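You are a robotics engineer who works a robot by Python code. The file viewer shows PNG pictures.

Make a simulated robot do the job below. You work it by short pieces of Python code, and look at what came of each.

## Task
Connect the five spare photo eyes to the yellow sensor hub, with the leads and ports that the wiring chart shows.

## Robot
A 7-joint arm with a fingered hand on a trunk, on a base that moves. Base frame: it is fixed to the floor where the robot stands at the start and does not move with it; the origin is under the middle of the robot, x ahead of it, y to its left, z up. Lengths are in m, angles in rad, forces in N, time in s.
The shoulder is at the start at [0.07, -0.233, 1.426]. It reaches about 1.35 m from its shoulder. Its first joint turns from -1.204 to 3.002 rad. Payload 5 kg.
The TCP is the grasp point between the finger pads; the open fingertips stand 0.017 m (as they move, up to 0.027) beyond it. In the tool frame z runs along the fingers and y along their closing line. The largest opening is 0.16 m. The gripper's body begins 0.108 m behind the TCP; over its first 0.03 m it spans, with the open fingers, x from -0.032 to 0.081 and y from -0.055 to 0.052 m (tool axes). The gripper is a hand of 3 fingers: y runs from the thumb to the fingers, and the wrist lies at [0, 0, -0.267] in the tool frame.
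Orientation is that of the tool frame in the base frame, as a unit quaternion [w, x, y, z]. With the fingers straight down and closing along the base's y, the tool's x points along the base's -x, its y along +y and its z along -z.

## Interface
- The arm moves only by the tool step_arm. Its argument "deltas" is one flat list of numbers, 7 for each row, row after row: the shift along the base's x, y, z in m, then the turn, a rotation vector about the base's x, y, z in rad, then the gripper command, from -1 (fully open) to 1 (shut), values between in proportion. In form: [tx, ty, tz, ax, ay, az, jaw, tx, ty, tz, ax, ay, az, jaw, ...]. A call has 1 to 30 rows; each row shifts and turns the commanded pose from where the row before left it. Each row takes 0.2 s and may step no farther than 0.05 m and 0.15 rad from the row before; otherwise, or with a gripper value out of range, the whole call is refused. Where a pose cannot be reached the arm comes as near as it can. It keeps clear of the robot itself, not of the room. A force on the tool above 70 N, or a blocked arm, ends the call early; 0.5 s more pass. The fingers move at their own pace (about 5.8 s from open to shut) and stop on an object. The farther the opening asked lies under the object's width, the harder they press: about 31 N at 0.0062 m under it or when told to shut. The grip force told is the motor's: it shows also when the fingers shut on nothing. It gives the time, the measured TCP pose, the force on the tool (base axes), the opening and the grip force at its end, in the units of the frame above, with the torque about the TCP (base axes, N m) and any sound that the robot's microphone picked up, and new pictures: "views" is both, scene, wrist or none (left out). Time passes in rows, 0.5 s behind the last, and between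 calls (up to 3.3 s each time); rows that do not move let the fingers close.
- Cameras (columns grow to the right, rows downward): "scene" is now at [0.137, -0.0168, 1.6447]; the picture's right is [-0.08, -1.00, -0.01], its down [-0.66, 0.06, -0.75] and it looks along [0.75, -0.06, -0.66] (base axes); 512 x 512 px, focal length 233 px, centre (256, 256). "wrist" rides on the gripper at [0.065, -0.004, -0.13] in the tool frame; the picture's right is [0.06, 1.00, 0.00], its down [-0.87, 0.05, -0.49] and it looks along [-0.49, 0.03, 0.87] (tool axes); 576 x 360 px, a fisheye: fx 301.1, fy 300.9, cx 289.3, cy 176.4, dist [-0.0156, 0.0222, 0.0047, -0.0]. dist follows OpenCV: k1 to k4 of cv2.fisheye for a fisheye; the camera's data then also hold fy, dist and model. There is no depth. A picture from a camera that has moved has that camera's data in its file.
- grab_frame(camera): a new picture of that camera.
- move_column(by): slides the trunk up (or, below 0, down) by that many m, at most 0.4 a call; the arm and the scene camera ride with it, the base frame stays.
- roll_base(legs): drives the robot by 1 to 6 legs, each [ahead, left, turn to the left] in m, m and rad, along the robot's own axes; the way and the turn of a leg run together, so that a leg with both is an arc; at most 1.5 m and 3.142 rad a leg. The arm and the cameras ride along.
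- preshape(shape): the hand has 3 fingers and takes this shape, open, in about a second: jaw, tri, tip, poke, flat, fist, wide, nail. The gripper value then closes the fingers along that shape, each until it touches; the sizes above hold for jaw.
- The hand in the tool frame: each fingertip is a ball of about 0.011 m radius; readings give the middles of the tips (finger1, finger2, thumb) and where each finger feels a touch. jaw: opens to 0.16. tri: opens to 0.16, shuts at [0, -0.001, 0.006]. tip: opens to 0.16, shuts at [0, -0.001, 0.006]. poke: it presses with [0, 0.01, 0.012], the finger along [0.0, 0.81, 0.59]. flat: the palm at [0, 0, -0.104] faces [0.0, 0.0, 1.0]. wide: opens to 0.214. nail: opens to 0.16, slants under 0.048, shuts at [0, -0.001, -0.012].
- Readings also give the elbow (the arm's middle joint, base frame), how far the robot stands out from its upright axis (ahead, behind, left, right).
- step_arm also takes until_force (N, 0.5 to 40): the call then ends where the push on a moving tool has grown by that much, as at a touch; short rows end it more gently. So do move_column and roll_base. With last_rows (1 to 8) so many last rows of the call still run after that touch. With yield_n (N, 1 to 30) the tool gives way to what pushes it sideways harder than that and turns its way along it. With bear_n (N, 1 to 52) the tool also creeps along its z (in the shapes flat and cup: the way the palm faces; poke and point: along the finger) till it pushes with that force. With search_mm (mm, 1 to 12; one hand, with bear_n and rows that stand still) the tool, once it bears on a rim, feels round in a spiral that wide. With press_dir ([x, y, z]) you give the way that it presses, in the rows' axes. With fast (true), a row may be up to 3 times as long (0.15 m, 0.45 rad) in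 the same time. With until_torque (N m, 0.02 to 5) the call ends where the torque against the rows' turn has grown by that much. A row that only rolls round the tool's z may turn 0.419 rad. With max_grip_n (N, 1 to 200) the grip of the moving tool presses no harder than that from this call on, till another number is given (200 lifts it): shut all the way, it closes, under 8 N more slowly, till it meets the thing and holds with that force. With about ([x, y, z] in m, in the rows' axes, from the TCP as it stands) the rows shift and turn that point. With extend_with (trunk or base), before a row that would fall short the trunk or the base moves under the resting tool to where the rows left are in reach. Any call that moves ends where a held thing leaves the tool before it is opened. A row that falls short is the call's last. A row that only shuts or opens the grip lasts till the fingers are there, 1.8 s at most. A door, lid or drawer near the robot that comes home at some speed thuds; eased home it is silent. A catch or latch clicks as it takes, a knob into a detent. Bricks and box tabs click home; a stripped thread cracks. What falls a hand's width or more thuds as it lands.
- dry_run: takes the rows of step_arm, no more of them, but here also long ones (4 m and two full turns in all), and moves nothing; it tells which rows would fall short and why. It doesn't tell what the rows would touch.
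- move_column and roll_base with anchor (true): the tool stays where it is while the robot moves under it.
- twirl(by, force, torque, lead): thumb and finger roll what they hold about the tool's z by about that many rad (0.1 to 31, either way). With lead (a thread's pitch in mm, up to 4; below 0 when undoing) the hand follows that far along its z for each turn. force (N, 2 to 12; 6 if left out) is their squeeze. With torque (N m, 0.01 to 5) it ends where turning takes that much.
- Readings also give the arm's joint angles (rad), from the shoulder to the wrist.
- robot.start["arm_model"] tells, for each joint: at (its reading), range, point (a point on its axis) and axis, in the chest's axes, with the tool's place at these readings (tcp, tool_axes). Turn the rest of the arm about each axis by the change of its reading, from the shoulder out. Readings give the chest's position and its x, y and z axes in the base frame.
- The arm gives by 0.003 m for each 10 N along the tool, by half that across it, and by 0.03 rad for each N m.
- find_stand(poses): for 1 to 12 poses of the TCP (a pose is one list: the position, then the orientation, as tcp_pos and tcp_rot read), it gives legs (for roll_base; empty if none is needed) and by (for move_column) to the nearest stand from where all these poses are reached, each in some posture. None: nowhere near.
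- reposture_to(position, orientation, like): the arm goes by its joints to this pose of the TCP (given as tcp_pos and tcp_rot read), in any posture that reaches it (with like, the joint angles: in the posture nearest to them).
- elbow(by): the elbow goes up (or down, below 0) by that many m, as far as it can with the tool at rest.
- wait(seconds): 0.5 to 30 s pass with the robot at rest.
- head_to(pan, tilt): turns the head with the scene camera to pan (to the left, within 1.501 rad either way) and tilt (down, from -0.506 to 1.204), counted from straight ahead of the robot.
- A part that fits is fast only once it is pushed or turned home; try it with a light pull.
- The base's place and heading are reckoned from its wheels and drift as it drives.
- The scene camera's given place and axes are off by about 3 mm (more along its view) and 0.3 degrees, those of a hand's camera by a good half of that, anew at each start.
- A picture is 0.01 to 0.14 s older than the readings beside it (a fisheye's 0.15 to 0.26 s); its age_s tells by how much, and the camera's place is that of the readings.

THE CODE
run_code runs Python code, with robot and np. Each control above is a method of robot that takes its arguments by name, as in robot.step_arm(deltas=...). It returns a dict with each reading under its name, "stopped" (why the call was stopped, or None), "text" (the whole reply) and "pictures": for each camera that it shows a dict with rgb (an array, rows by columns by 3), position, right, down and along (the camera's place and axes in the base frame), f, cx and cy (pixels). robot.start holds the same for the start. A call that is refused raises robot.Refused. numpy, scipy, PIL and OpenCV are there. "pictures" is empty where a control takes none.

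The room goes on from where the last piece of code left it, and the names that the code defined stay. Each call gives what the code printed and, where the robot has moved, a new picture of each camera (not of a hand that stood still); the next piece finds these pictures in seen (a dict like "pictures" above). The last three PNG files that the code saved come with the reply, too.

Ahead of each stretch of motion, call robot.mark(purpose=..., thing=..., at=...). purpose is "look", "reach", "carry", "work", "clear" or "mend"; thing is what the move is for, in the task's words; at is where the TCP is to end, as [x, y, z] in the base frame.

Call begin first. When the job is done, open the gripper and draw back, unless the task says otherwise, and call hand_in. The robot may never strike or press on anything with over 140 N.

Request:
begin()

```text
The code runs in /workdir/runs/start0.
t: 0.0
tcp_pos: [0.466, -0.6512, 1.1427]
tcp_rot: [-0.001, 0.001, 1.0, 0.0]
wrist_force: [-0.6, 0.6, 0.1]
moment: [0.01, -0.02, 0.05]
width: 0.1599
finger_force: 0.0
shape: jaw
fingertips: [[0.0149, 0.0898, 0.0067], [-0.0146, 0.0903, 0.0071], [0.0005, -0.0929, 0.0049]]
joint angles: [0.086, 2.08, -0.367, 2.15, -1.073, 0.279, 0.532]
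elbow: [0.081, -0.7306, 1.6897]
trunk travel left (down, up): [-0.816, 0.124]
robot x, y, heading: [-0.0027, 0.0013, 0.0]
stands out: [0.523, 0.28, 0.28, 0.836]
chest position: [0.004, -0.0083, 1.4253]
chest axes: [[1.0, 0.0, -0.0019], [0.0, 1.0, 0.006], [0.0019, -0.006, 1.0]]
head pan, tilt: [-0.082, 0.721]
at 0 s; pictures: scene, wrist
```

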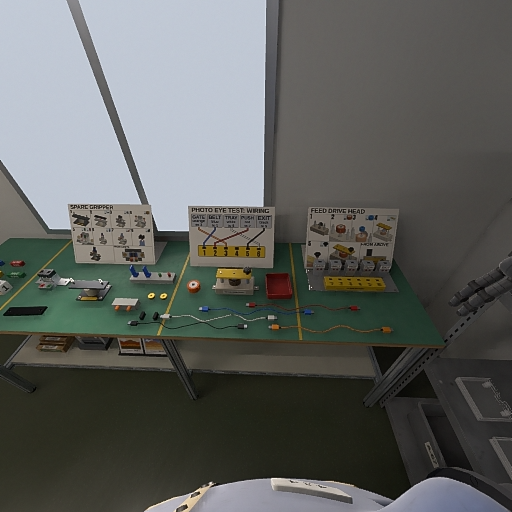

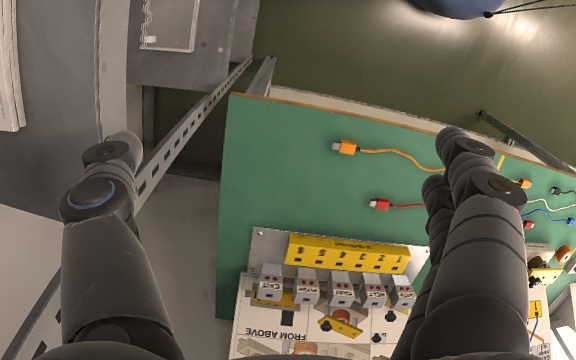

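```python
import numpy as np, cv2, json
from PIL import Image
print(robot.start.keys())
for k,v in robot.start.items():
    if k not in('pictures','text'): print(k,v)
for k,v in robot.start['pictures'].items():
    print(k,{a:b for a,b in v.items() if a!='rgb'})
def crop(p,box,s,name):
    im=Image.fromarray(p['rgb'] if isinstance(p,dict) else p).crop(box)
    im=im.resize((int(im.width*s),int(im.height*s)),Image.LANCZOS); im.save(name)
sc=robot.start['pictures']['scene']
crop(sc,(180,195,290,275),9,'a.png')
crop(sc,(110,230,430,360),4,'b.png')
crop(robot.start['pictures']['wrist'],(230,120,576,360),3.5,'c.png')
```

```text
dict_keys(['stopped', 'text', 't', 'tcp_pos', 'tcp_rot', 'wrist_force', 'moment', 'width', 'finger_force', 'shape', 'fingertips', 'joint angles', 'elbow', 'trunk travel left (down, up)', 'robot x, y, heading', 'stands out', 'chest position', 'chest axes', 'head pan, tilt', 'pictures', 'arm_model'])
stopped None
t 0.0
tcp_pos [0.466, -0.6512, 1.1427]
tcp_rot [-0.001, 0.001, 1.0, 0.0]
wrist_force [-0.6, 0.6, 0.1]
moment [0.01, -0.02, 0.05]
width 0.1599
finger_force 0.0
shape jaw
fingertips [[0.0149, 0.0898, 0.0067], [-0.0146, 0.0903, 0.0071], [0.0005, -0.0929, 0.0049]]
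joint angles [0.086, 2.08, -0.367, 2.15, -1.073, 0.279, 0.532]
elbow [0.081, -0.7306, 1.6897]
trunk travel left (down, up) [-0.816, 0.124]
robot x, y, heading [-0.0027, 0.0013, 0.0]
stands out [0.523, 0.28, 0.28, 0.836]
chest position [0.004, -0.0083, 1.4253]
chest axes [[1.0, 0.0, -0.0019], [0.0, 1.0, 0.006], [0.0019, -0.006, 1.0]]
head pan, tilt [-0.082, 0.721]
arm_model {'at': [0.08535, 2.08043, -0.36687, 2.14972, -1.07268, 0.27855, 0.5332], 'range': [[-1.15192, 2.96706], [-0.40143, 2.56563], [-2.56563, 2.56563], [0.03491, 2.51327], [-1.46608, 1.46608], [-2.00713, 2.00713], [-3.00197, 3.00197]], 'point': [[0.0673, -0.1367, 0.0015], [0.0673, -0.2246, 0.002], [0.0601, -0.3712, 0.0848], [0.0794, -0.7198, 0.2693], [0.4476, -0.6117, 0.0845], [0.461, -0.635, -0.0057], [0.4612, -0.6356, -0.0607]], 'axis': [[0.0, -1.0, 0.006], [-0.9962, -0.0005, -0.0872], [-0.0426, -0.87, 0.4912], [0.2863, 0.4604, 0.8403], [0.4881, -0.8248, 0.2856], [0.8611, 0.5084, -0.0034], [0.0027, -0.0113, -0.9999]], 'slides': [False, False, False, False, False, False, False], 'tcp': [0.4617, -0.638, -0.2725], 'tool_axes': [[-1.0, -0.0002, -0.0027], [-0.0002, 0.9999, -0.0113], [0.0027, -0.0113, -0.9999]]}
scene {'position': array([ 0.137 , -0.0168,  1.6447]), 'right': array([-0.0812, -0.9967, -0.0059]), 'down': array([-0.6594,  0.0581, -0.7495]), 'along': array([ 0.7474, -0.057 , -0.662 ]), 'f': 233.2, 'cx': 256.0, 'cy': 256.0, 'age_s': 0.044}
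wrist {'position': array([ 0.4014, -0.6549,  1.2734]), 'right': array([-6.350e-02,  9.979e-01,  6.000e-04]), 'down': array([0.8697, 0.055 , 0.4906]), 'along': array([ 0.4896,  0.0316, -0.8715]), 'f': 301.1, 'cx': 289.3, 'cy': 176.4, 'fy': 300.9, 'dist': array([-0.0156,  0.0222,  0.0047, -0.    ]), 'model': 'fisheye', 'age_s': 0.182}
at 0 s; pictures: a.png, b.png, c.png
```

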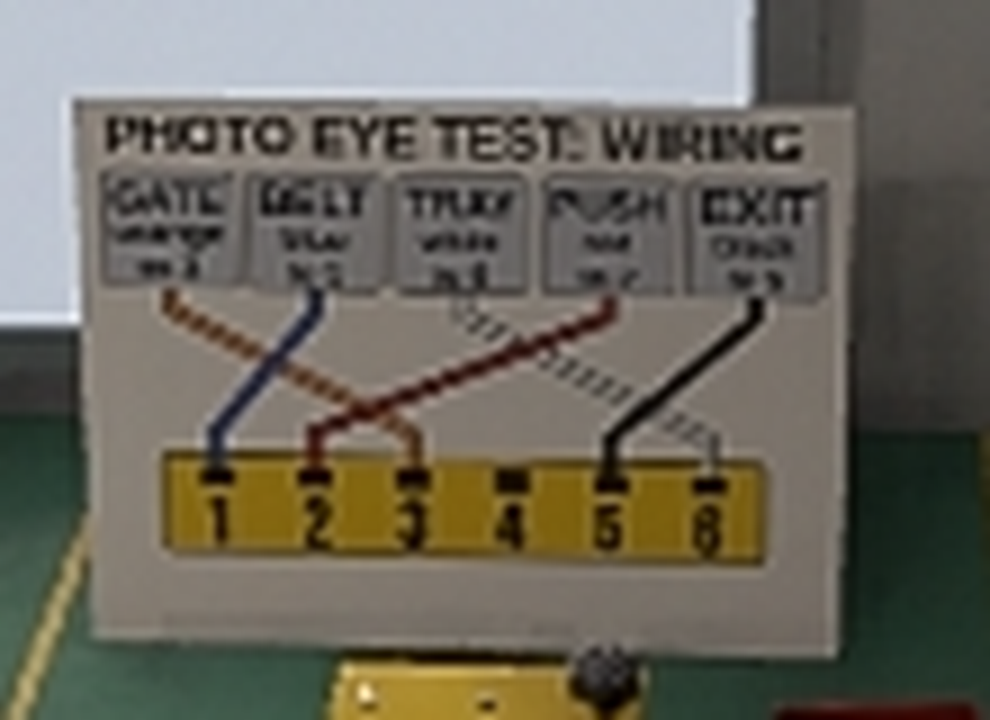

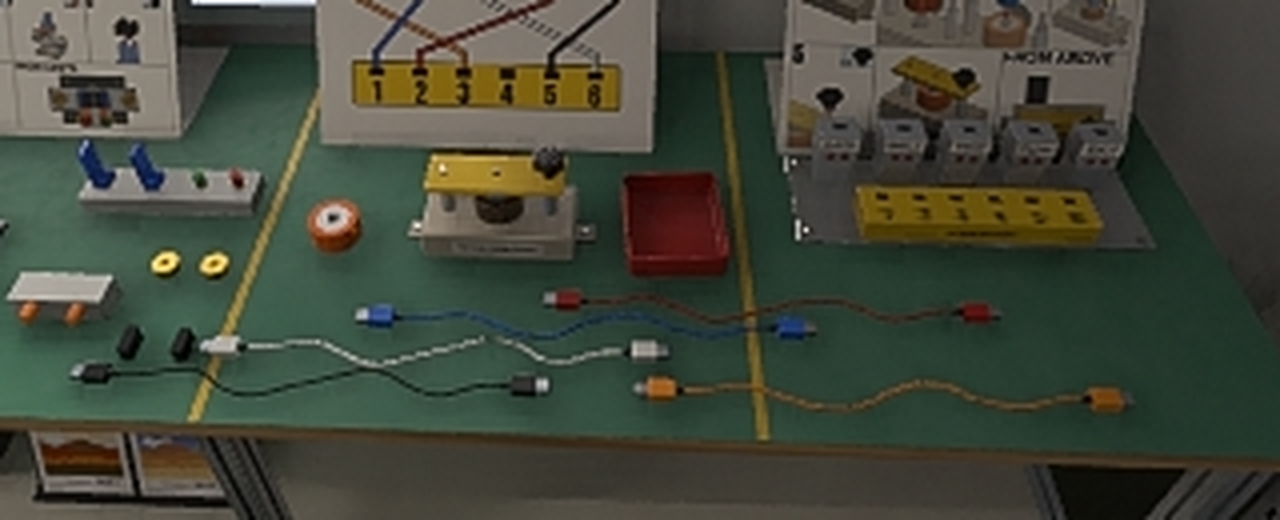

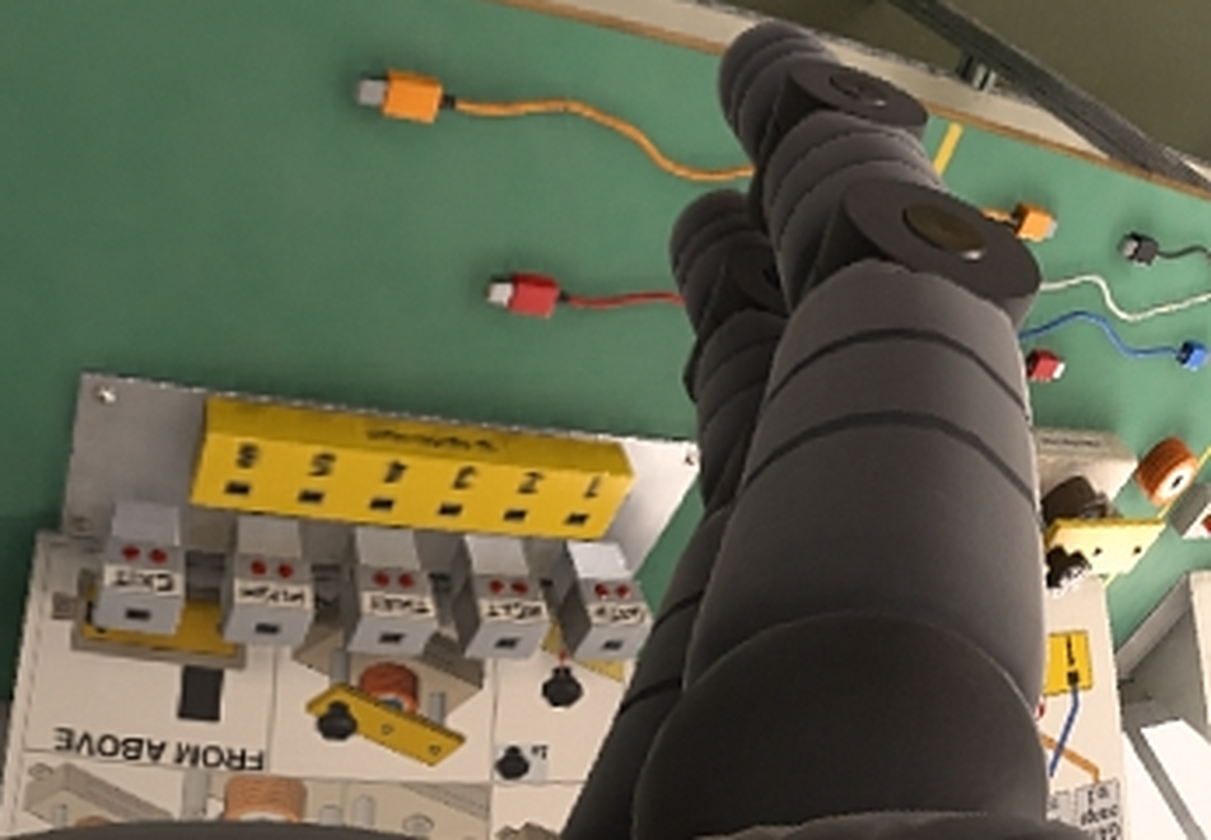

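```python
from scipy.spatial.transform import Rotation as Rot
np.set_printoptions(precision=4,suppress=True,linewidth=150)
def ray(p,u,v):
    if p.get('model')=='fisheye':
        K=np.array([[p['f'],0,p['cx']],[0,p['fy'],p['cy']],[0,0,1.]])
        x=(u-p['cx'])/p['f']; y=(v-p['cy'])/p['fy']; td=np.hypot(x,y); k=p['dist']; t=td
        for _ in range(20):
            t=td/(1+k[0]*t**2+k[1]*t**4+k[2]*t**6+k[3]*t**8)
        s=np.sin(t)/max(td,1e-12); c=np.array([x*s,y*s,np.cos(t)])
    else:
        c=np.array([(u-p['cx'])/p['f'],(v-p['cy'])/p['f'],1.])
    d=c[0]*np.array(p['right'])+c[1]*np.array(p['down'])+c[2]*np.array(p['along'])
    return np.array(p['position'],float),d/np.linalg.norm(d)
def proj(p,X):
    X=np.atleast_2d(X)-p['position']
    x=X@p['right'];y=X@p['down'];z=X@p['along']
    if p.get('model')=='fisheye':
        r=np.hypot(x,y);t=np.arctan2(r,z);k=p['dist'];td=t*(1+k[0]*t**2+k[1]*t**4+k[2]*t**6+k[3]*t**8)
        o=np.c_[p['cx']+p['f']*td*x/r,p['cy']+p['fy']*td*y/r]
    else: o=np.c_[p['cx']+p['f']*x/z,p['cy']+p['f']*y/z]
    return o[0] if len(o)==1 else o
def tri(*obs):
    A=np.zeros((3,3));b=np.zeros(3);R=[]
    for p,u,v in obs:
        o,d=ray(p,u,v);M=np.eye(3)-np.outer(d,d);A+=M;b+=M@o;R.append((o,M))
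    X=np.linalg.solve(A,b)
    return X,[round(float(np.linalg.norm(M@(X-o))),4) for o,M in R]
def onz(p,u,v,z):
    o,d=ray(p,u,v);return o+d*(z-o[2])/d[2]
wr=robot.start['pictures']['wrist']
S=lambda x,y:(sc,110+x/4-.5,230+y/4-.5)
W=lambda x,y:(wr,230+x/3.5-.5,120+y/3.5-.5)
for n,a,b in [('orangeR',(1106,399),(412,96)),('redR',(975,312),(533,295)),('orangeL',(661,388),(1032,220)),('blackR',(523,385),(1143,248)),('plateFR',(1155,246),(83,374)),('p6',(1076,201),(237,488)),('p1',(882,195),(577,519)),('exit',(1100,131),(138,613)),('gate',(842,126),(612,644))]:
    print(n,*tri(S(*a),W(*b)))
print(tri((sc,445,345),(wr,229,93)))
crop(wr,(320,130,400,220),12,'a.png')
crop(wr,(245,220,435,320),7,'b.png')
crop(sc,(0,0,512,512),2.5,'c.png')
```

```text
orangeR [ 0.584  -0.5505  0.8366] [0.0026, 0.0026]
redR [ 0.6934 -0.4663  0.834 ] [0.0014, 0.0014]
orangeL [ 0.6334 -0.1264  0.8295] [0.0001, 0.0001]
blackR [0.6495 0.0087 0.8278] [0.0001, 0.0001]
plateFR [ 0.7599 -0.6997  0.8347] [0.0004, 0.0004]
p6 [ 0.8004 -0.6145  0.8738] [0.0003, 0.0003]
p1 [ 0.8374 -0.408   0.862 ] [0.0006, 0.0006]
exit [ 0.8702 -0.6644  0.9094] [0.0012, 0.0012]
gate [ 0.9075 -0.3738  0.9067] [0.0011, 0.0011]
(array([ 0.5096, -0.7407,  0.8257]), [0.003, 0.003])
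at 0 s; pictures: a.png, b.png, c.png
```

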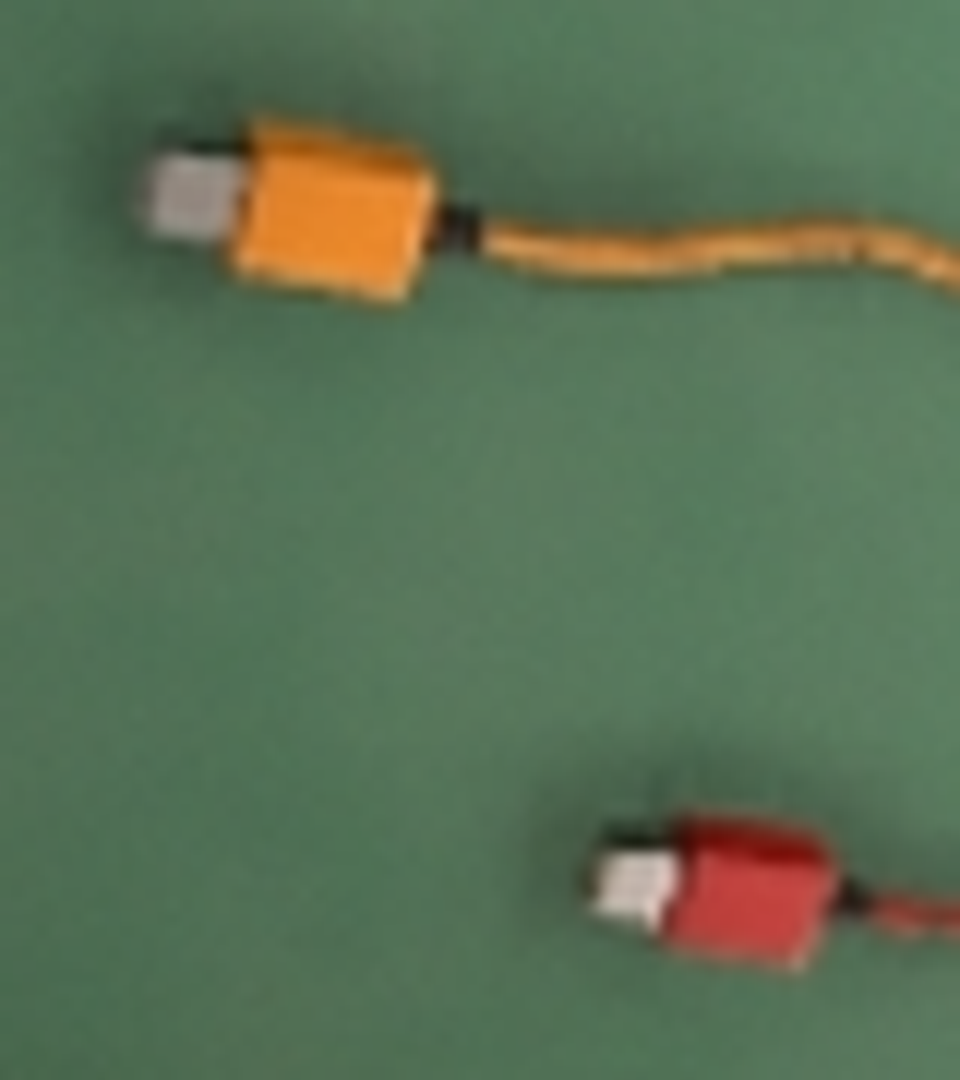

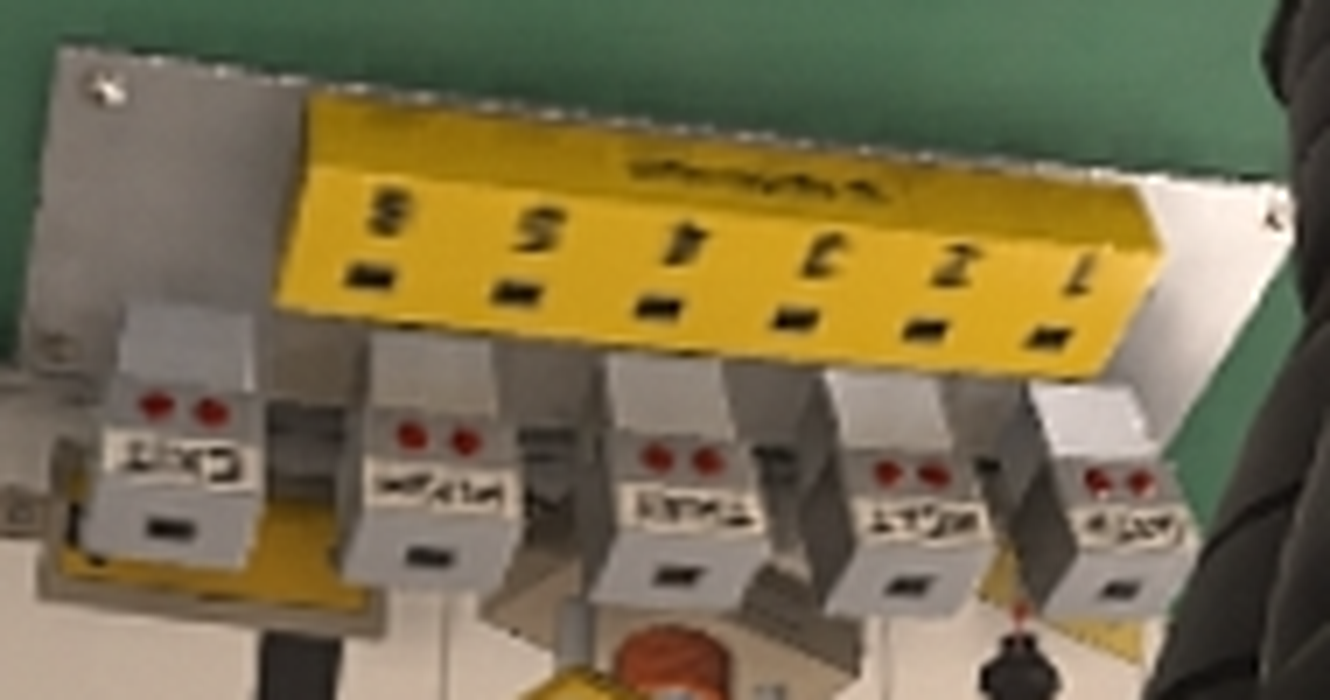

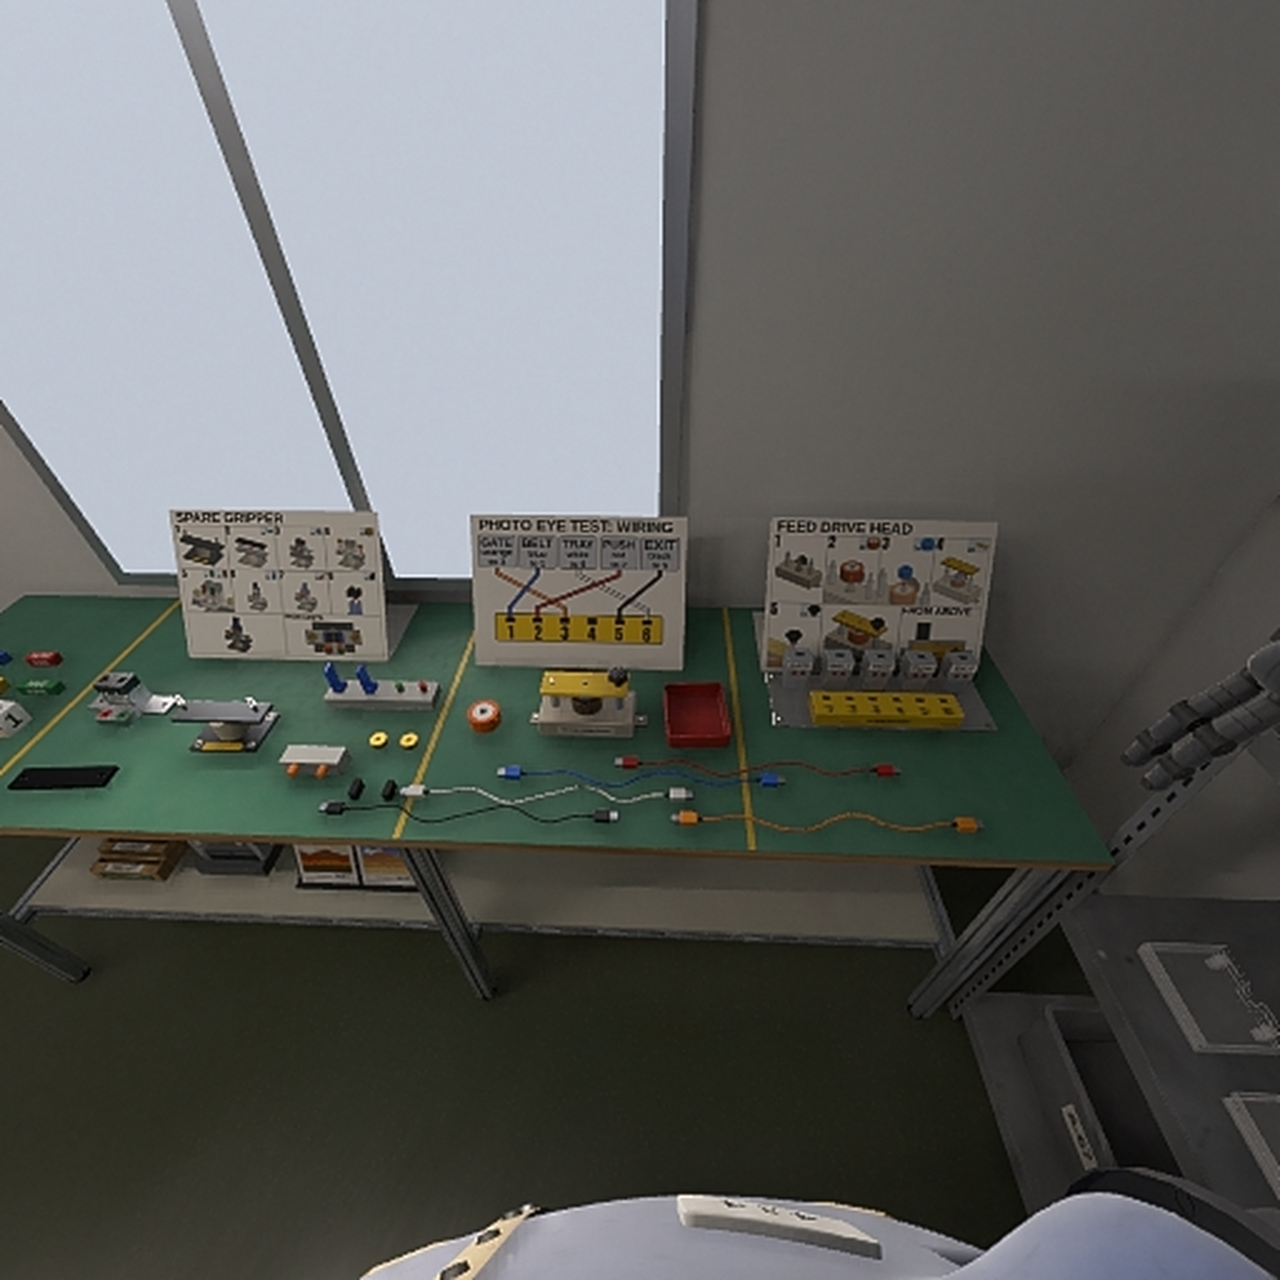

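```python
def rect(p,z,x0,x1,y0,y1,res,name=None,grid=0.05):
    xs=np.arange(x1,x0,-res);ys=np.arange(y1,y0,-res)
    Y,X=np.meshgrid(ys,xs);P=np.c_[X.ravel(),Y.ravel(),np.full(X.size,z)]
    uv=proj(p,P).reshape(X.shape+(2,)).astype(np.float32)
    im=cv2.remap(p['rgb'],uv[...,0],uv[...,1],cv2.INTER_CUBIC).copy()
    if grid:
        for x in np.arange(np.ceil(x0/grid)*grid,x1,grid):
            r=int(round((x1-x)/res));cv2.line(im,(0,r),(12,r),(255,255,0),1);cv2.putText(im,'%.3f'%x,(14,r+4),0,0.4,(255,255,0),1)
            for y in np.arange(np.ceil(y0/grid)*grid,y1,grid):
                cv2.circle(im,(int(round((y1-y)/res)),r),1,(255,0,255),-1)
        for y in np.arange(np.ceil(y0/grid)*grid,y1,grid):
            c=int(round((y1-y)/res));cv2.line(im,(c,0),(c,10),(255,255,0),1);cv2.putText(im,'%.2f'%y if grid>=0.01 else '%.3f'%y,(c-18,22),0,0.35,(255,255,0),1)
    if name: Image.fromarray(im).save(name)
    return im
rect(sc,0.83,0.45,1.2,-0.85,0.6,0.001,'a.png')
rect(wr,0.83,0.45,1.0,-0.85,0.1,0.0008,'b.png')
crop(wr,(0,0,576,360),2.5,'c.png')
print('rack foot',onz(sc,955/2.5,1015/2.5,0), onz(wr,251,57,0))
print('leg',onz(sc,918/2.5,1015/2.5,0))
print('sign bottom',onz(sc,762/2.5,668/2.5,0.83),onz(sc,980/2.5,672/2.5,0.83))
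print('shelf tray',tri((sc,1141/2.5,943/2.5),(wr,191,50)))
```

```text
rack foot [ 0.5375 -0.8169  0.    ] [ 0.5558 -0.8045  0.    ]
leg [ 0.545  -0.7265  0.    ]
sign bottom [ 0.9511 -0.323   0.83  ] [ 0.9024 -0.7491  0.83  ]
shelf tray (array([ 0.4614, -0.8641,  0.6297]), [0.0029, 0.0029])
at 0 s; pictures: a.png, b.png, c.png
```

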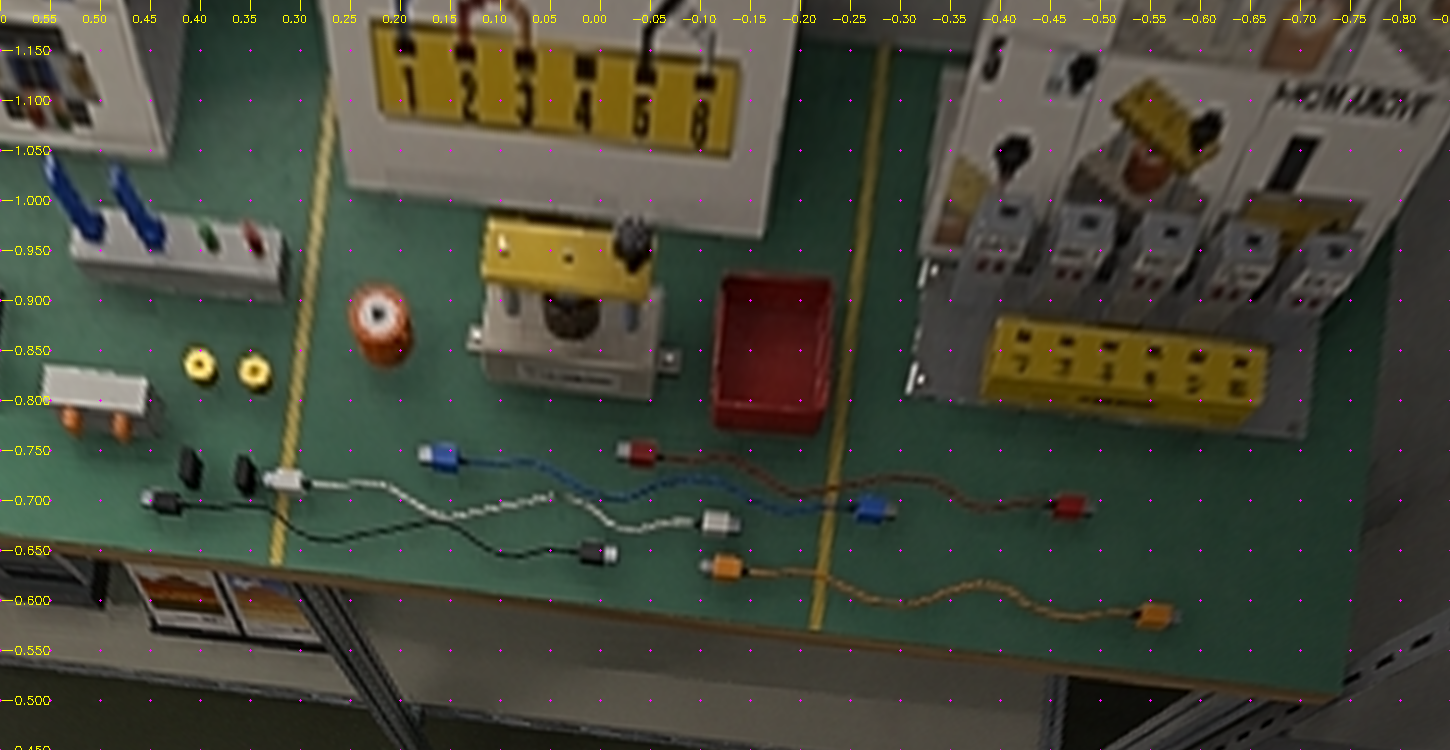

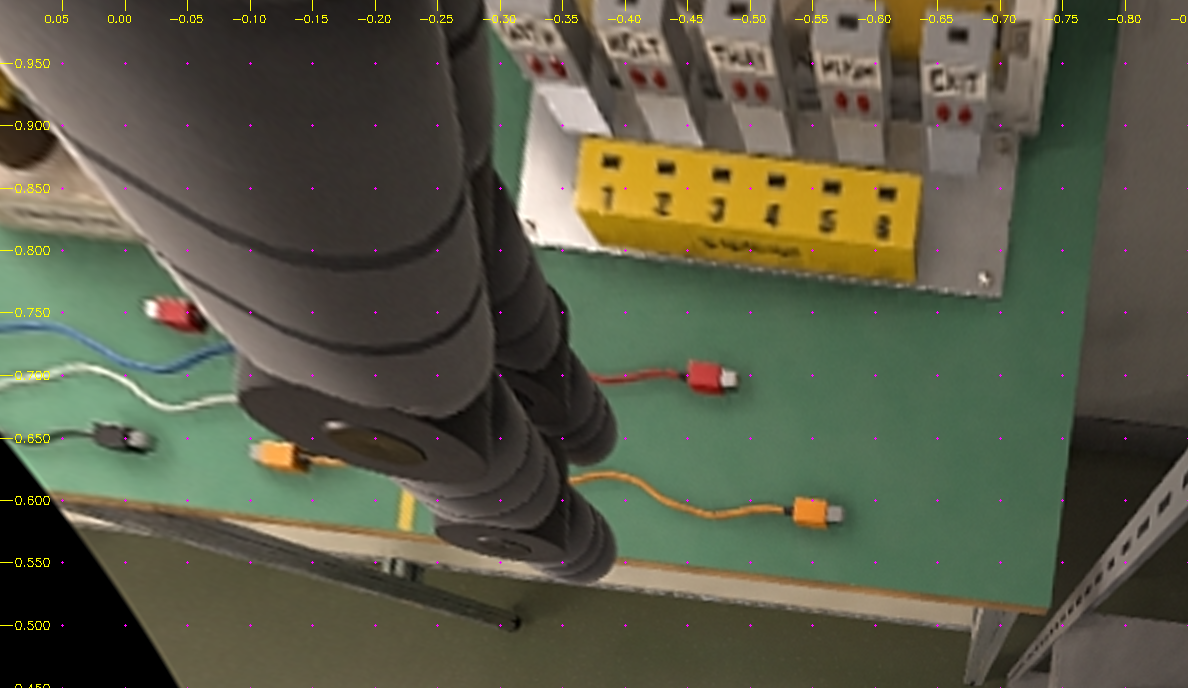

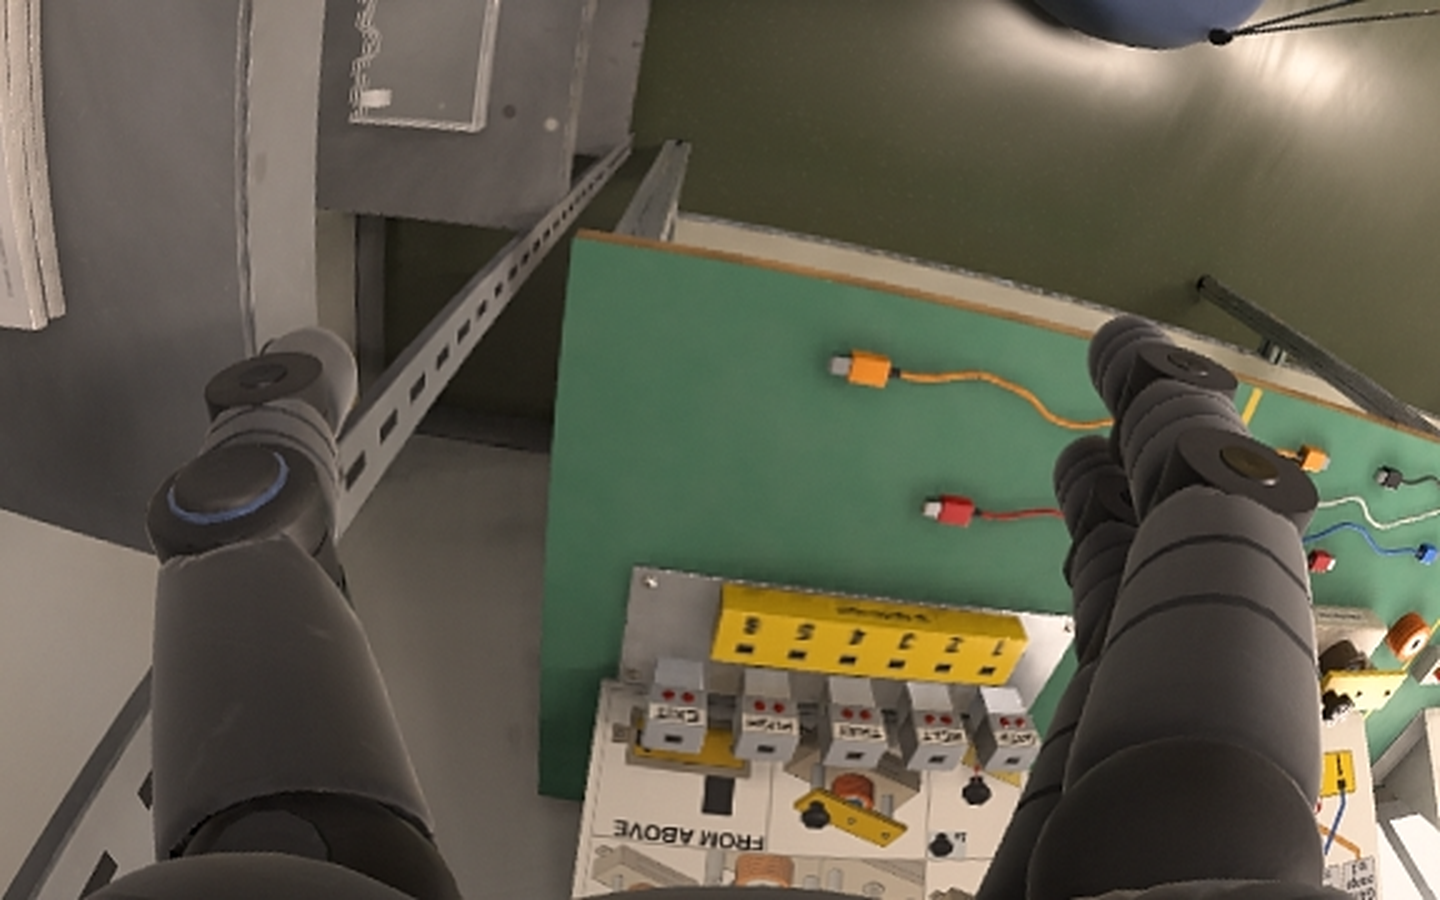

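```python
robot.mark(purpose='look',thing='rack beside the sensor hub',at=[0.466,-0.651,1.143])
r=robot.head_to(pan=-1.05,tilt=0.45)
print(r['text'])
sc2=r['pictures']['scene']
crop(sc2,(0,0,512,512),2.5,'a.png')
```

```text
t: 1.6
tcp_pos: [0.4662, -0.6515, 1.1431]
tcp_rot: [-0.001, 0.001, 1.0, 0.001]
wrist_force: [-0.2, -0.3, 0.6]
moment: [0.03, -0.01, 0.0]
width: 0.1599
finger_force: 0.1
shape: jaw
fingertips: [[0.0149, 0.0898, 0.0067], [-0.0146, 0.0903, 0.0071], [0.0005, -0.0929, 0.0049]]
joint angles: [0.084, 2.08, -0.367, 2.149, -1.073, 0.281, 0.532]
elbow: [0.0828, -0.7296, 1.6903]
trunk travel left (down, up): [-0.816, 0.124]
robot x, y, heading: [-0.0027, 0.0013, 0.0]
stands out: [0.524, 0.28, 0.28, 0.836]
chest position: [0.004, -0.0084, 1.4253]
chest axes: [[1.0, 0.0, -0.0019], [0.0, 1.0, 0.0061], [0.0019, -0.0061, 1.0]]
head pan, tilt: [-1.051, 0.449]
at 2 s; pictures: scene, wrist, a.png
```

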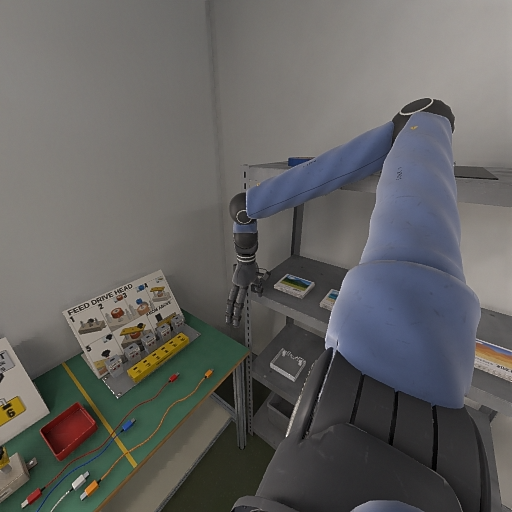

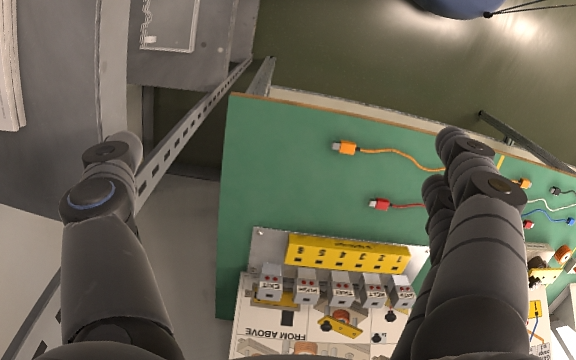

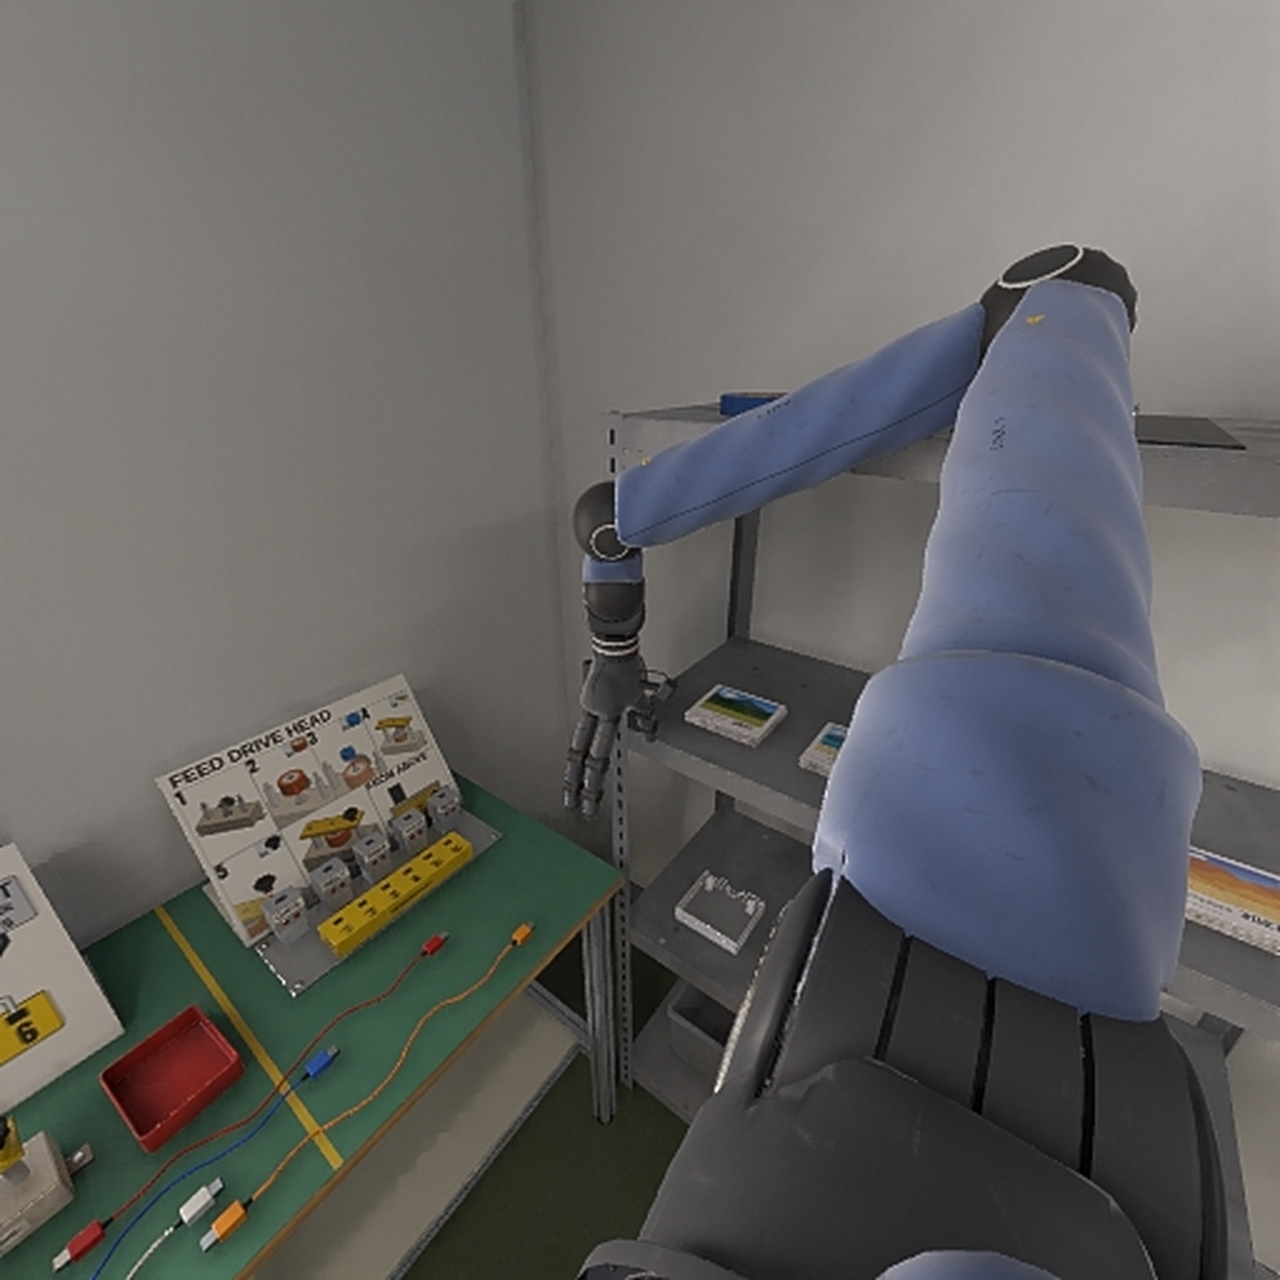

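```python
AM=robot.start['arm_model']
q0=np.array(AM['at']);PT=np.array(AM['point']);AX=np.array(AM['axis']);AX/=np.linalg.norm(AX,axis=1)[:,None];RG=np.array(AM['range'])
def fk(q,chest=np.array([0.004,-0.0083,1.4253]),CR=np.eye(3)):
    R=np.eye(3);t=np.zeros(3);pts=[]
    for i in range(7):
        pts.append(R@PT[i]+t)
        Ri=Rot.from_rotvec(AX[i]*(q[i]-q0[i])).as_matrix()
        t=R@(PT[i]-Ri@PT[i])+t;R=R@Ri
    p=R@np.array(AM['tcp'])+t;Rt=R@np.array(AM['tool_axes']).T
    return CR@p+chest,CR@Rt,np.array(pts)@CR.T+chest
def q2R(q): return Rot.from_quat([q[1],q[2],q[3],q[0]]).as_matrix()
def R2q(R):
    x,y,z,w=Rot.from_matrix(R).as_quat();return [float(w),float(x),float(y),float(z)]
def toolR(a,n,th):
    a=np.array(a,float);n=np.array(n,float)
    z=np.cos(th)*a-np.sin(th)*n;x=np.sin(th)*a+np.cos(th)*n
    return np.c_[x,np.cross(z,x),z]
hd=lambda d:np.array([np.cos(np.radians(d)),np.sin(np.radians(d)),0])
Z=np.array([0,0,1.])
# rack
o,d=ray(sc2,612/2.5,412/2.5);s=(-0.80-o[1])/d[1];print('rack top',o+s*d)
zt=(o+s*d)[2]
print(onz(sc2,1280/2.5,452/2.5,zt))
o,d=ray(sc2,628/2.5,730/2.5);s=(-0.80-o[1])/d[1];z2=(o+s*d)[2];print(o+s*d,onz(sc2,820/2.5,810/2.5,z2),onz(sc2,1280/2.5,1000/2.5,z2))
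from scipy.optimize import least_squares
def ik(p,R,qs,chest,q3=None,CR=np.eye(3)):
    def f(q):
        a,B,_=fk(q,chest,CR)
        e=np.r_[(a-p)*5,Rot.from_matrix(B@R.T).as_rotvec(),0.002*(q-qs)]
        return e if q3 is None else np.r_[e,0.3*(q[2]-q3)]
    s=least_squares(f,np.clip(qs,RG[:,0]+1e-3,RG[:,1]-1e-3),bounds=(RG[:,0],RG[:,1]))
    return s.x,np.linalg.norm(s.fun[:6])
th=np.radians(45)
poses={'orR':([0.588,-0.55,0.835],toolR(hd(-93),Z,th)),'orL':([0.633,-0.126,0.835],toolR(hd(87),Z,th)),'bkR':([0.65,0.01,0.835],toolR(hd(-93),Z,th)),
'exit':([0.87,-0.664,0.93],toolR(-Z,hd(173.5),th)),'gate':([0.905,-0.374,0.93],toolR(-Z,hd(173.5),th)),'p6':([0.81,-0.614,0.885],toolR(-Z,hd(173.5),th)),'p1':([0.835,-0.41,0.885],toolR(-Z,hd(173.5),th)),'tow':([0.6,-0.35,0.835],toolR(hd(140),Z,th))}
for ch in ([0.004,-0.008,1.425],[0.05,0.22,1.425]):
  print(ch)
  for n,(p,R) in poses.items():
    for q3 in (-0.8,-0.37,0.2,0.8):
        q,e=ik(np.array(p),R,q0,np.array(ch),q3)
        print(n,q.round(2),round(e,3),fk(q,np.array(ch))[2][3].round(2))
p0=np.array(r['tcp_pos']);R0=q2R(r['tcp_rot'])
p,R=poses['orR']
print(robot.dry_run(deltas=list(np.r_[np.array(p)-p0,Rot.from_matrix(R@R0.T).as_rotvec(),-1])))
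```

```text
rack top [ 0.5482 -0.8     1.5991]
[-0.1011 -0.7523  1.5991]
[ 0.5293 -0.8     1.0902] [ 0.1934 -0.7663  1.0902] [-0.2734 -0.7217  1.0902]
[0.004, -0.008, 1.425]
orR [ 0.93  1.16 -1.42  1.95 -1.47 -0.89 -0.76] 0.399 [ 0.28 -0.73  1.28]
orR [ 0.42  1.13 -0.82  1.99 -1.47 -1.1  -0.97] 0.465 [ 0.2  -0.73  1.2 ]
orR [-0.01  0.47  0.01  1.94 -0.68 -2.01 -2.48] 0.072 [ 0.1  -0.49  0.93]
orR [ 0.01  0.27  0.25  1.95 -1.08 -2.01 -2.37] 0.144 [ 0.11 -0.4   0.89]
orL [ 0.5   0.85 -0.8   1.85 -1.07 -0.01  2.19] 0.0 [ 0.28 -0.64  1.1 ]
orL [ 0.3   0.63 -0.37  1.82 -1.42 -0.18  2.09] 0.0 [ 0.24 -0.55  1.  ]
orL [ 0.22  0.55 -0.23  1.83 -1.47 -0.24  2.04] 0.057 [ 0.21 -0.52  0.97]
orL [ 0.16  0.5  -0.14  1.84 -1.47 -0.27  2.  ] 0.118 [ 0.19 -0.5   0.95]
bkR [-1.15  2.57  0.65  2.18 -0.57 -0.14 -0.17] 1.397 [ 0.52 -0.52  1.6 ]
bkR [-1.15  2.57  0.66  2.18 -0.58 -0.13 -0.17] 1.396 [ 0.52 -0.52  1.6 ]
bkR [-1.15  2.57  0.67  2.18 -0.6  -0.13 -0.16] 1.395 [ 0.52 -0.52  1.6 ]
bkR [-1.15  2.57  0.68  2.18 -0.62 -0.12 -0.15] 1.395 [ 0.52 -0.52  1.6 ]
exit [ 0.58  1.23 -0.8   1.6  -0.56 -0.44  0.03] 0.0 [ 0.21 -0.75  1.27]
exit [ 0.33  1.09 -0.37  1.59 -0.69 -0.52 -0.13] 0.0 [ 0.19 -0.73  1.19]
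exit [ 0.24  0.7   0.2   1.56 -0.95 -0.77 -0.52] 0.0 [ 0.21 -0.6   1.02]
exit [ 0.45  0.17  0.8   1.55 -1.01 -1.22 -1.24] 0.0 [ 0.34 -0.36  0.95]
gate [ 0.66  0.89 -0.8   1.78 -0.75 -0.92  0.18] 0.0 [ 0.32 -0.65  1.15]
gate [ 0.42  0.68 -0.37  1.78 -0.81 -1.04 -0.12] 0.0 [ 0.28 -0.58  1.04]
gate [ 0.27  0.09  0.2   1.81 -0.37 -1.29 -1.26] 0.0 [ 0.26 -0.29  0.9 ]
gate [ 0.51 -0.4   0.59  1.78  0.68 -1.22 -2.82] 0.019 [ 0.36 -0.04  0.98]
p6 [ 0.43  1.26 -0.8   1.75 -0.43 -0.53  0.05] 0.0 [ 0.18 -0.76  1.26]
p6 [ 0.16  1.12 -0.37  1.74 -0.56 -0.58 -0.1 ] 0.0 [ 0.15 -0.73  1.18]
p6 [ 0.06  0.68  0.2   1.72 -0.86 -0.79 -0.5 ] 0.0 [ 0.14 -0.59  1.  ]
p6 [ 0.31  0.09  0.8   1.7  -1.04 -1.18 -1.19] 0.0 [ 0.27 -0.31  0.91]
p1 [ 0.5   1.   -0.8   1.88 -0.57 -0.89  0.11] 0.0 [ 0.25 -0.69  1.16]
p1 [ 0.25  0.8  -0.37  1.87 -0.66 -0.97 -0.15] 0.0 [ 0.21 -0.63  1.05]
p1 [ 0.13  0.24  0.2   1.87 -0.64 -1.17 -0.91] 0.0 [ 0.18 -0.38  0.89]
p1 [ 0.37 -0.4   0.68  1.89  0.23 -1.27 -2.48] 0.016 [ 0.29 -0.04  0.95]
tow [ 1.    0.96 -1.36  1.49 -1.47  0.42  1.18] 0.128 [ 0.37 -0.67  1.25]
tow [ 0.88  0.99 -1.19  1.54 -1.47  0.36  1.2 ] 0.194 [ 0.34 -0.68  1.23]
tow [ 0.72  1.   -0.96  1.59 -1.47  0.28  1.21] 0.278 [ 0.3  -0.69  1.2 ]
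tow [ 0.55  1.   -0.75  1.64 -1.47  0.22  1.22] 0.359 [ 0.27 -0.69  1.17]
[0.05, 0.22, 1.425]
orR [ 0.49  1.28 -0.92  1.75 -1.47 -1.02 -1.08] 0.133 [ 0.23 -0.53  1.27]
orR [ 0.18  1.22 -0.52  1.76 -1.47 -1.12 -1.2 ] 0.165 [ 0.19 -0.53  1.23]
orR [-0.16  0.69  0.2   1.81 -0.46 -1.74 -2.74] 0.0 [ 0.09 -0.37  1.  ]
orR [ 0.07  0.39  0.55  1.71 -1.47 -1.94 -2.25] 0.035 [ 0.19 -0.24  0.92]
orL [ 0.41  1.2  -0.8   1.79 -0.98  0.32  1.98] 0.0 [ 0.23 -0.52  1.23]
orL [ 0.18  1.03 -0.37  1.75 -1.25  0.2   1.89] 0.0 [ 0.21 -0.48  1.14]
orL [ 0.07  0.85 -0.07  1.75 -1.47  0.05  1.83] 0.04 [ 0.18 -0.43  1.06]
orL [ 0.    0.8   0.03  1.78 -1.47  0.01  1.82] 0.104 [ 0.16 -0.41  1.04]
bkR [-1.15  2.57  0.5   2.18 -0.75 -0.2  -0.19] 0.867 [ 0.57 -0.29  1.6 ]
bkR [-1.15  2.57  0.51  2.18 -0.77 -0.2  -0.18] 0.866 [ 0.57 -0.29  1.6 ]
bkR [-1.15  2.57  0.52  2.18 -0.79 -0.19 -0.18] 0.865 [ 0.57 -0.29  1.6 ]
bkR [-1.15  2.57  0.54  2.18 -0.81 -0.18 -0.17] 0.865 [ 0.57 -0.29  1.6 ]
exit [ 0.54  1.34 -0.8   1.27 -0.49 -0.04 -0.12] 0.0 [ 0.22 -0.55  1.31]
exit [ 0.3   1.24 -0.37  1.25 -0.64 -0.12 -0.28] 0.0 [ 0.21 -0.53  1.25]
exit [ 0.23  0.95  0.2   1.2  -0.92 -0.39 -0.64] 0.0 [ 0.23 -0.47  1.12]
exit [ 0.45  0.56  0.8   1.16 -1.12 -0.93 -1.18] 0.0 [ 0.34 -0.33  1.02]
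gate [ 0.56  1.21 -0.8   1.71 -0.57 -0.54  0.08] 0.0 [ 0.26 -0.52  1.26]
gate [ 0.31  1.06 -0.37  1.7  -0.7  -0.62 -0.08] 0.0 [ 0.24 -0.49  1.17]
gate [ 0.21  0.63  0.2   1.67 -0.97 -0.87 -0.48] 0.0 [ 0.25 -0.34  1.  ]
gate [ 0.43  0.05  0.8   1.67 -0.96 -1.29 -1.29] 0.0 [ 0.37 -0.06  0.93]
p6 [ 0.34  1.42 -0.8   1.46 -0.31 -0.11 -0.02] 0.0 [ 0.18 -0.56  1.33]
p6 [ 0.04  1.34 -0.37  1.45 -0.43 -0.14 -0.13] 0.0 [ 0.16 -0.55  1.29]
p6 [-0.05  1.    0.2   1.42 -0.78 -0.34 -0.49] 0.0 [ 0.14 -0.48  1.13]
p6 [ 0.26  0.5   0.8   1.35 -1.16 -0.85 -1.05] 0.0 [ 0.27 -0.3   0.97]
p1 [ 0.39  1.32 -0.8   1.76 -0.39 -0.49  0.06] 0.0 [ 0.21 -0.54  1.29]
p1 [ 0.11  1.19 -0.37  1.75 -0.51 -0.53 -0.07] 0.0 [ 0.18 -0.52  1.21]
p1 [ 0.    0.75  0.2   1.73 -0.84 -0.72 -0.45] 0.0 [ 0.16 -0.39  1.02]
p1 [ 0.28  0.16  0.8   1.69 -1.14 -1.13 -1.07] 0.0 [ 0.29 -0.12  0.91]
tow [ 1.03  1.19 -1.46  1.36 -1.47  0.46  0.84] 0.223 [ 0.33 -0.51  1.31]
tow [ 0.81  1.22 -1.16  1.42 -1.47  0.38  0.87] 0.298 [ 0.29 -0.52  1.29]
tow [ 0.53  1.24 -0.8   1.49 -1.47  0.29  0.89] 0.382 [ 0.25 -0.53  1.26]
tow [ 0.3   1.23 -0.51  1.54 -1.47  0.23  0.9 ] 0.454 [ 0.21 -0.53  1.24]
{'stopped': None, 'text': 'would fall short: row 1 (row 1: joint 1, 2 at its end (1 is at the shoulder); short by 0.08 m and 0.384 rad; the last pose is in reach with the trunk moved by 0.05 m; with extend_with the robot looks for a place from which the rows are in reach)\nfingertips at the last pose, as now bent (base frame): [[0.496, -0.56, 0.842], [0.497, -0.539, 0.821], [0.678, -0.557, 0.833]]', 'would fall short': 'row 1 (row 1: joint 1, 2 at its end (1 is at the shoulder); short by 0.08 m and 0.384 rad; the last pose is in reach with the trunk moved by 0.05 m; with extend_with the robot looks for a place from which the rows are in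 reach)', 'fingertips at the last pose, as now bent (base frame)': [[0.496, -0.56, 0.842], [0.497, -0.539, 0.821], [0.678, -0.557, 0.833]], 'pictures': {}}
at 2 s; pictures: scene, wrist
```

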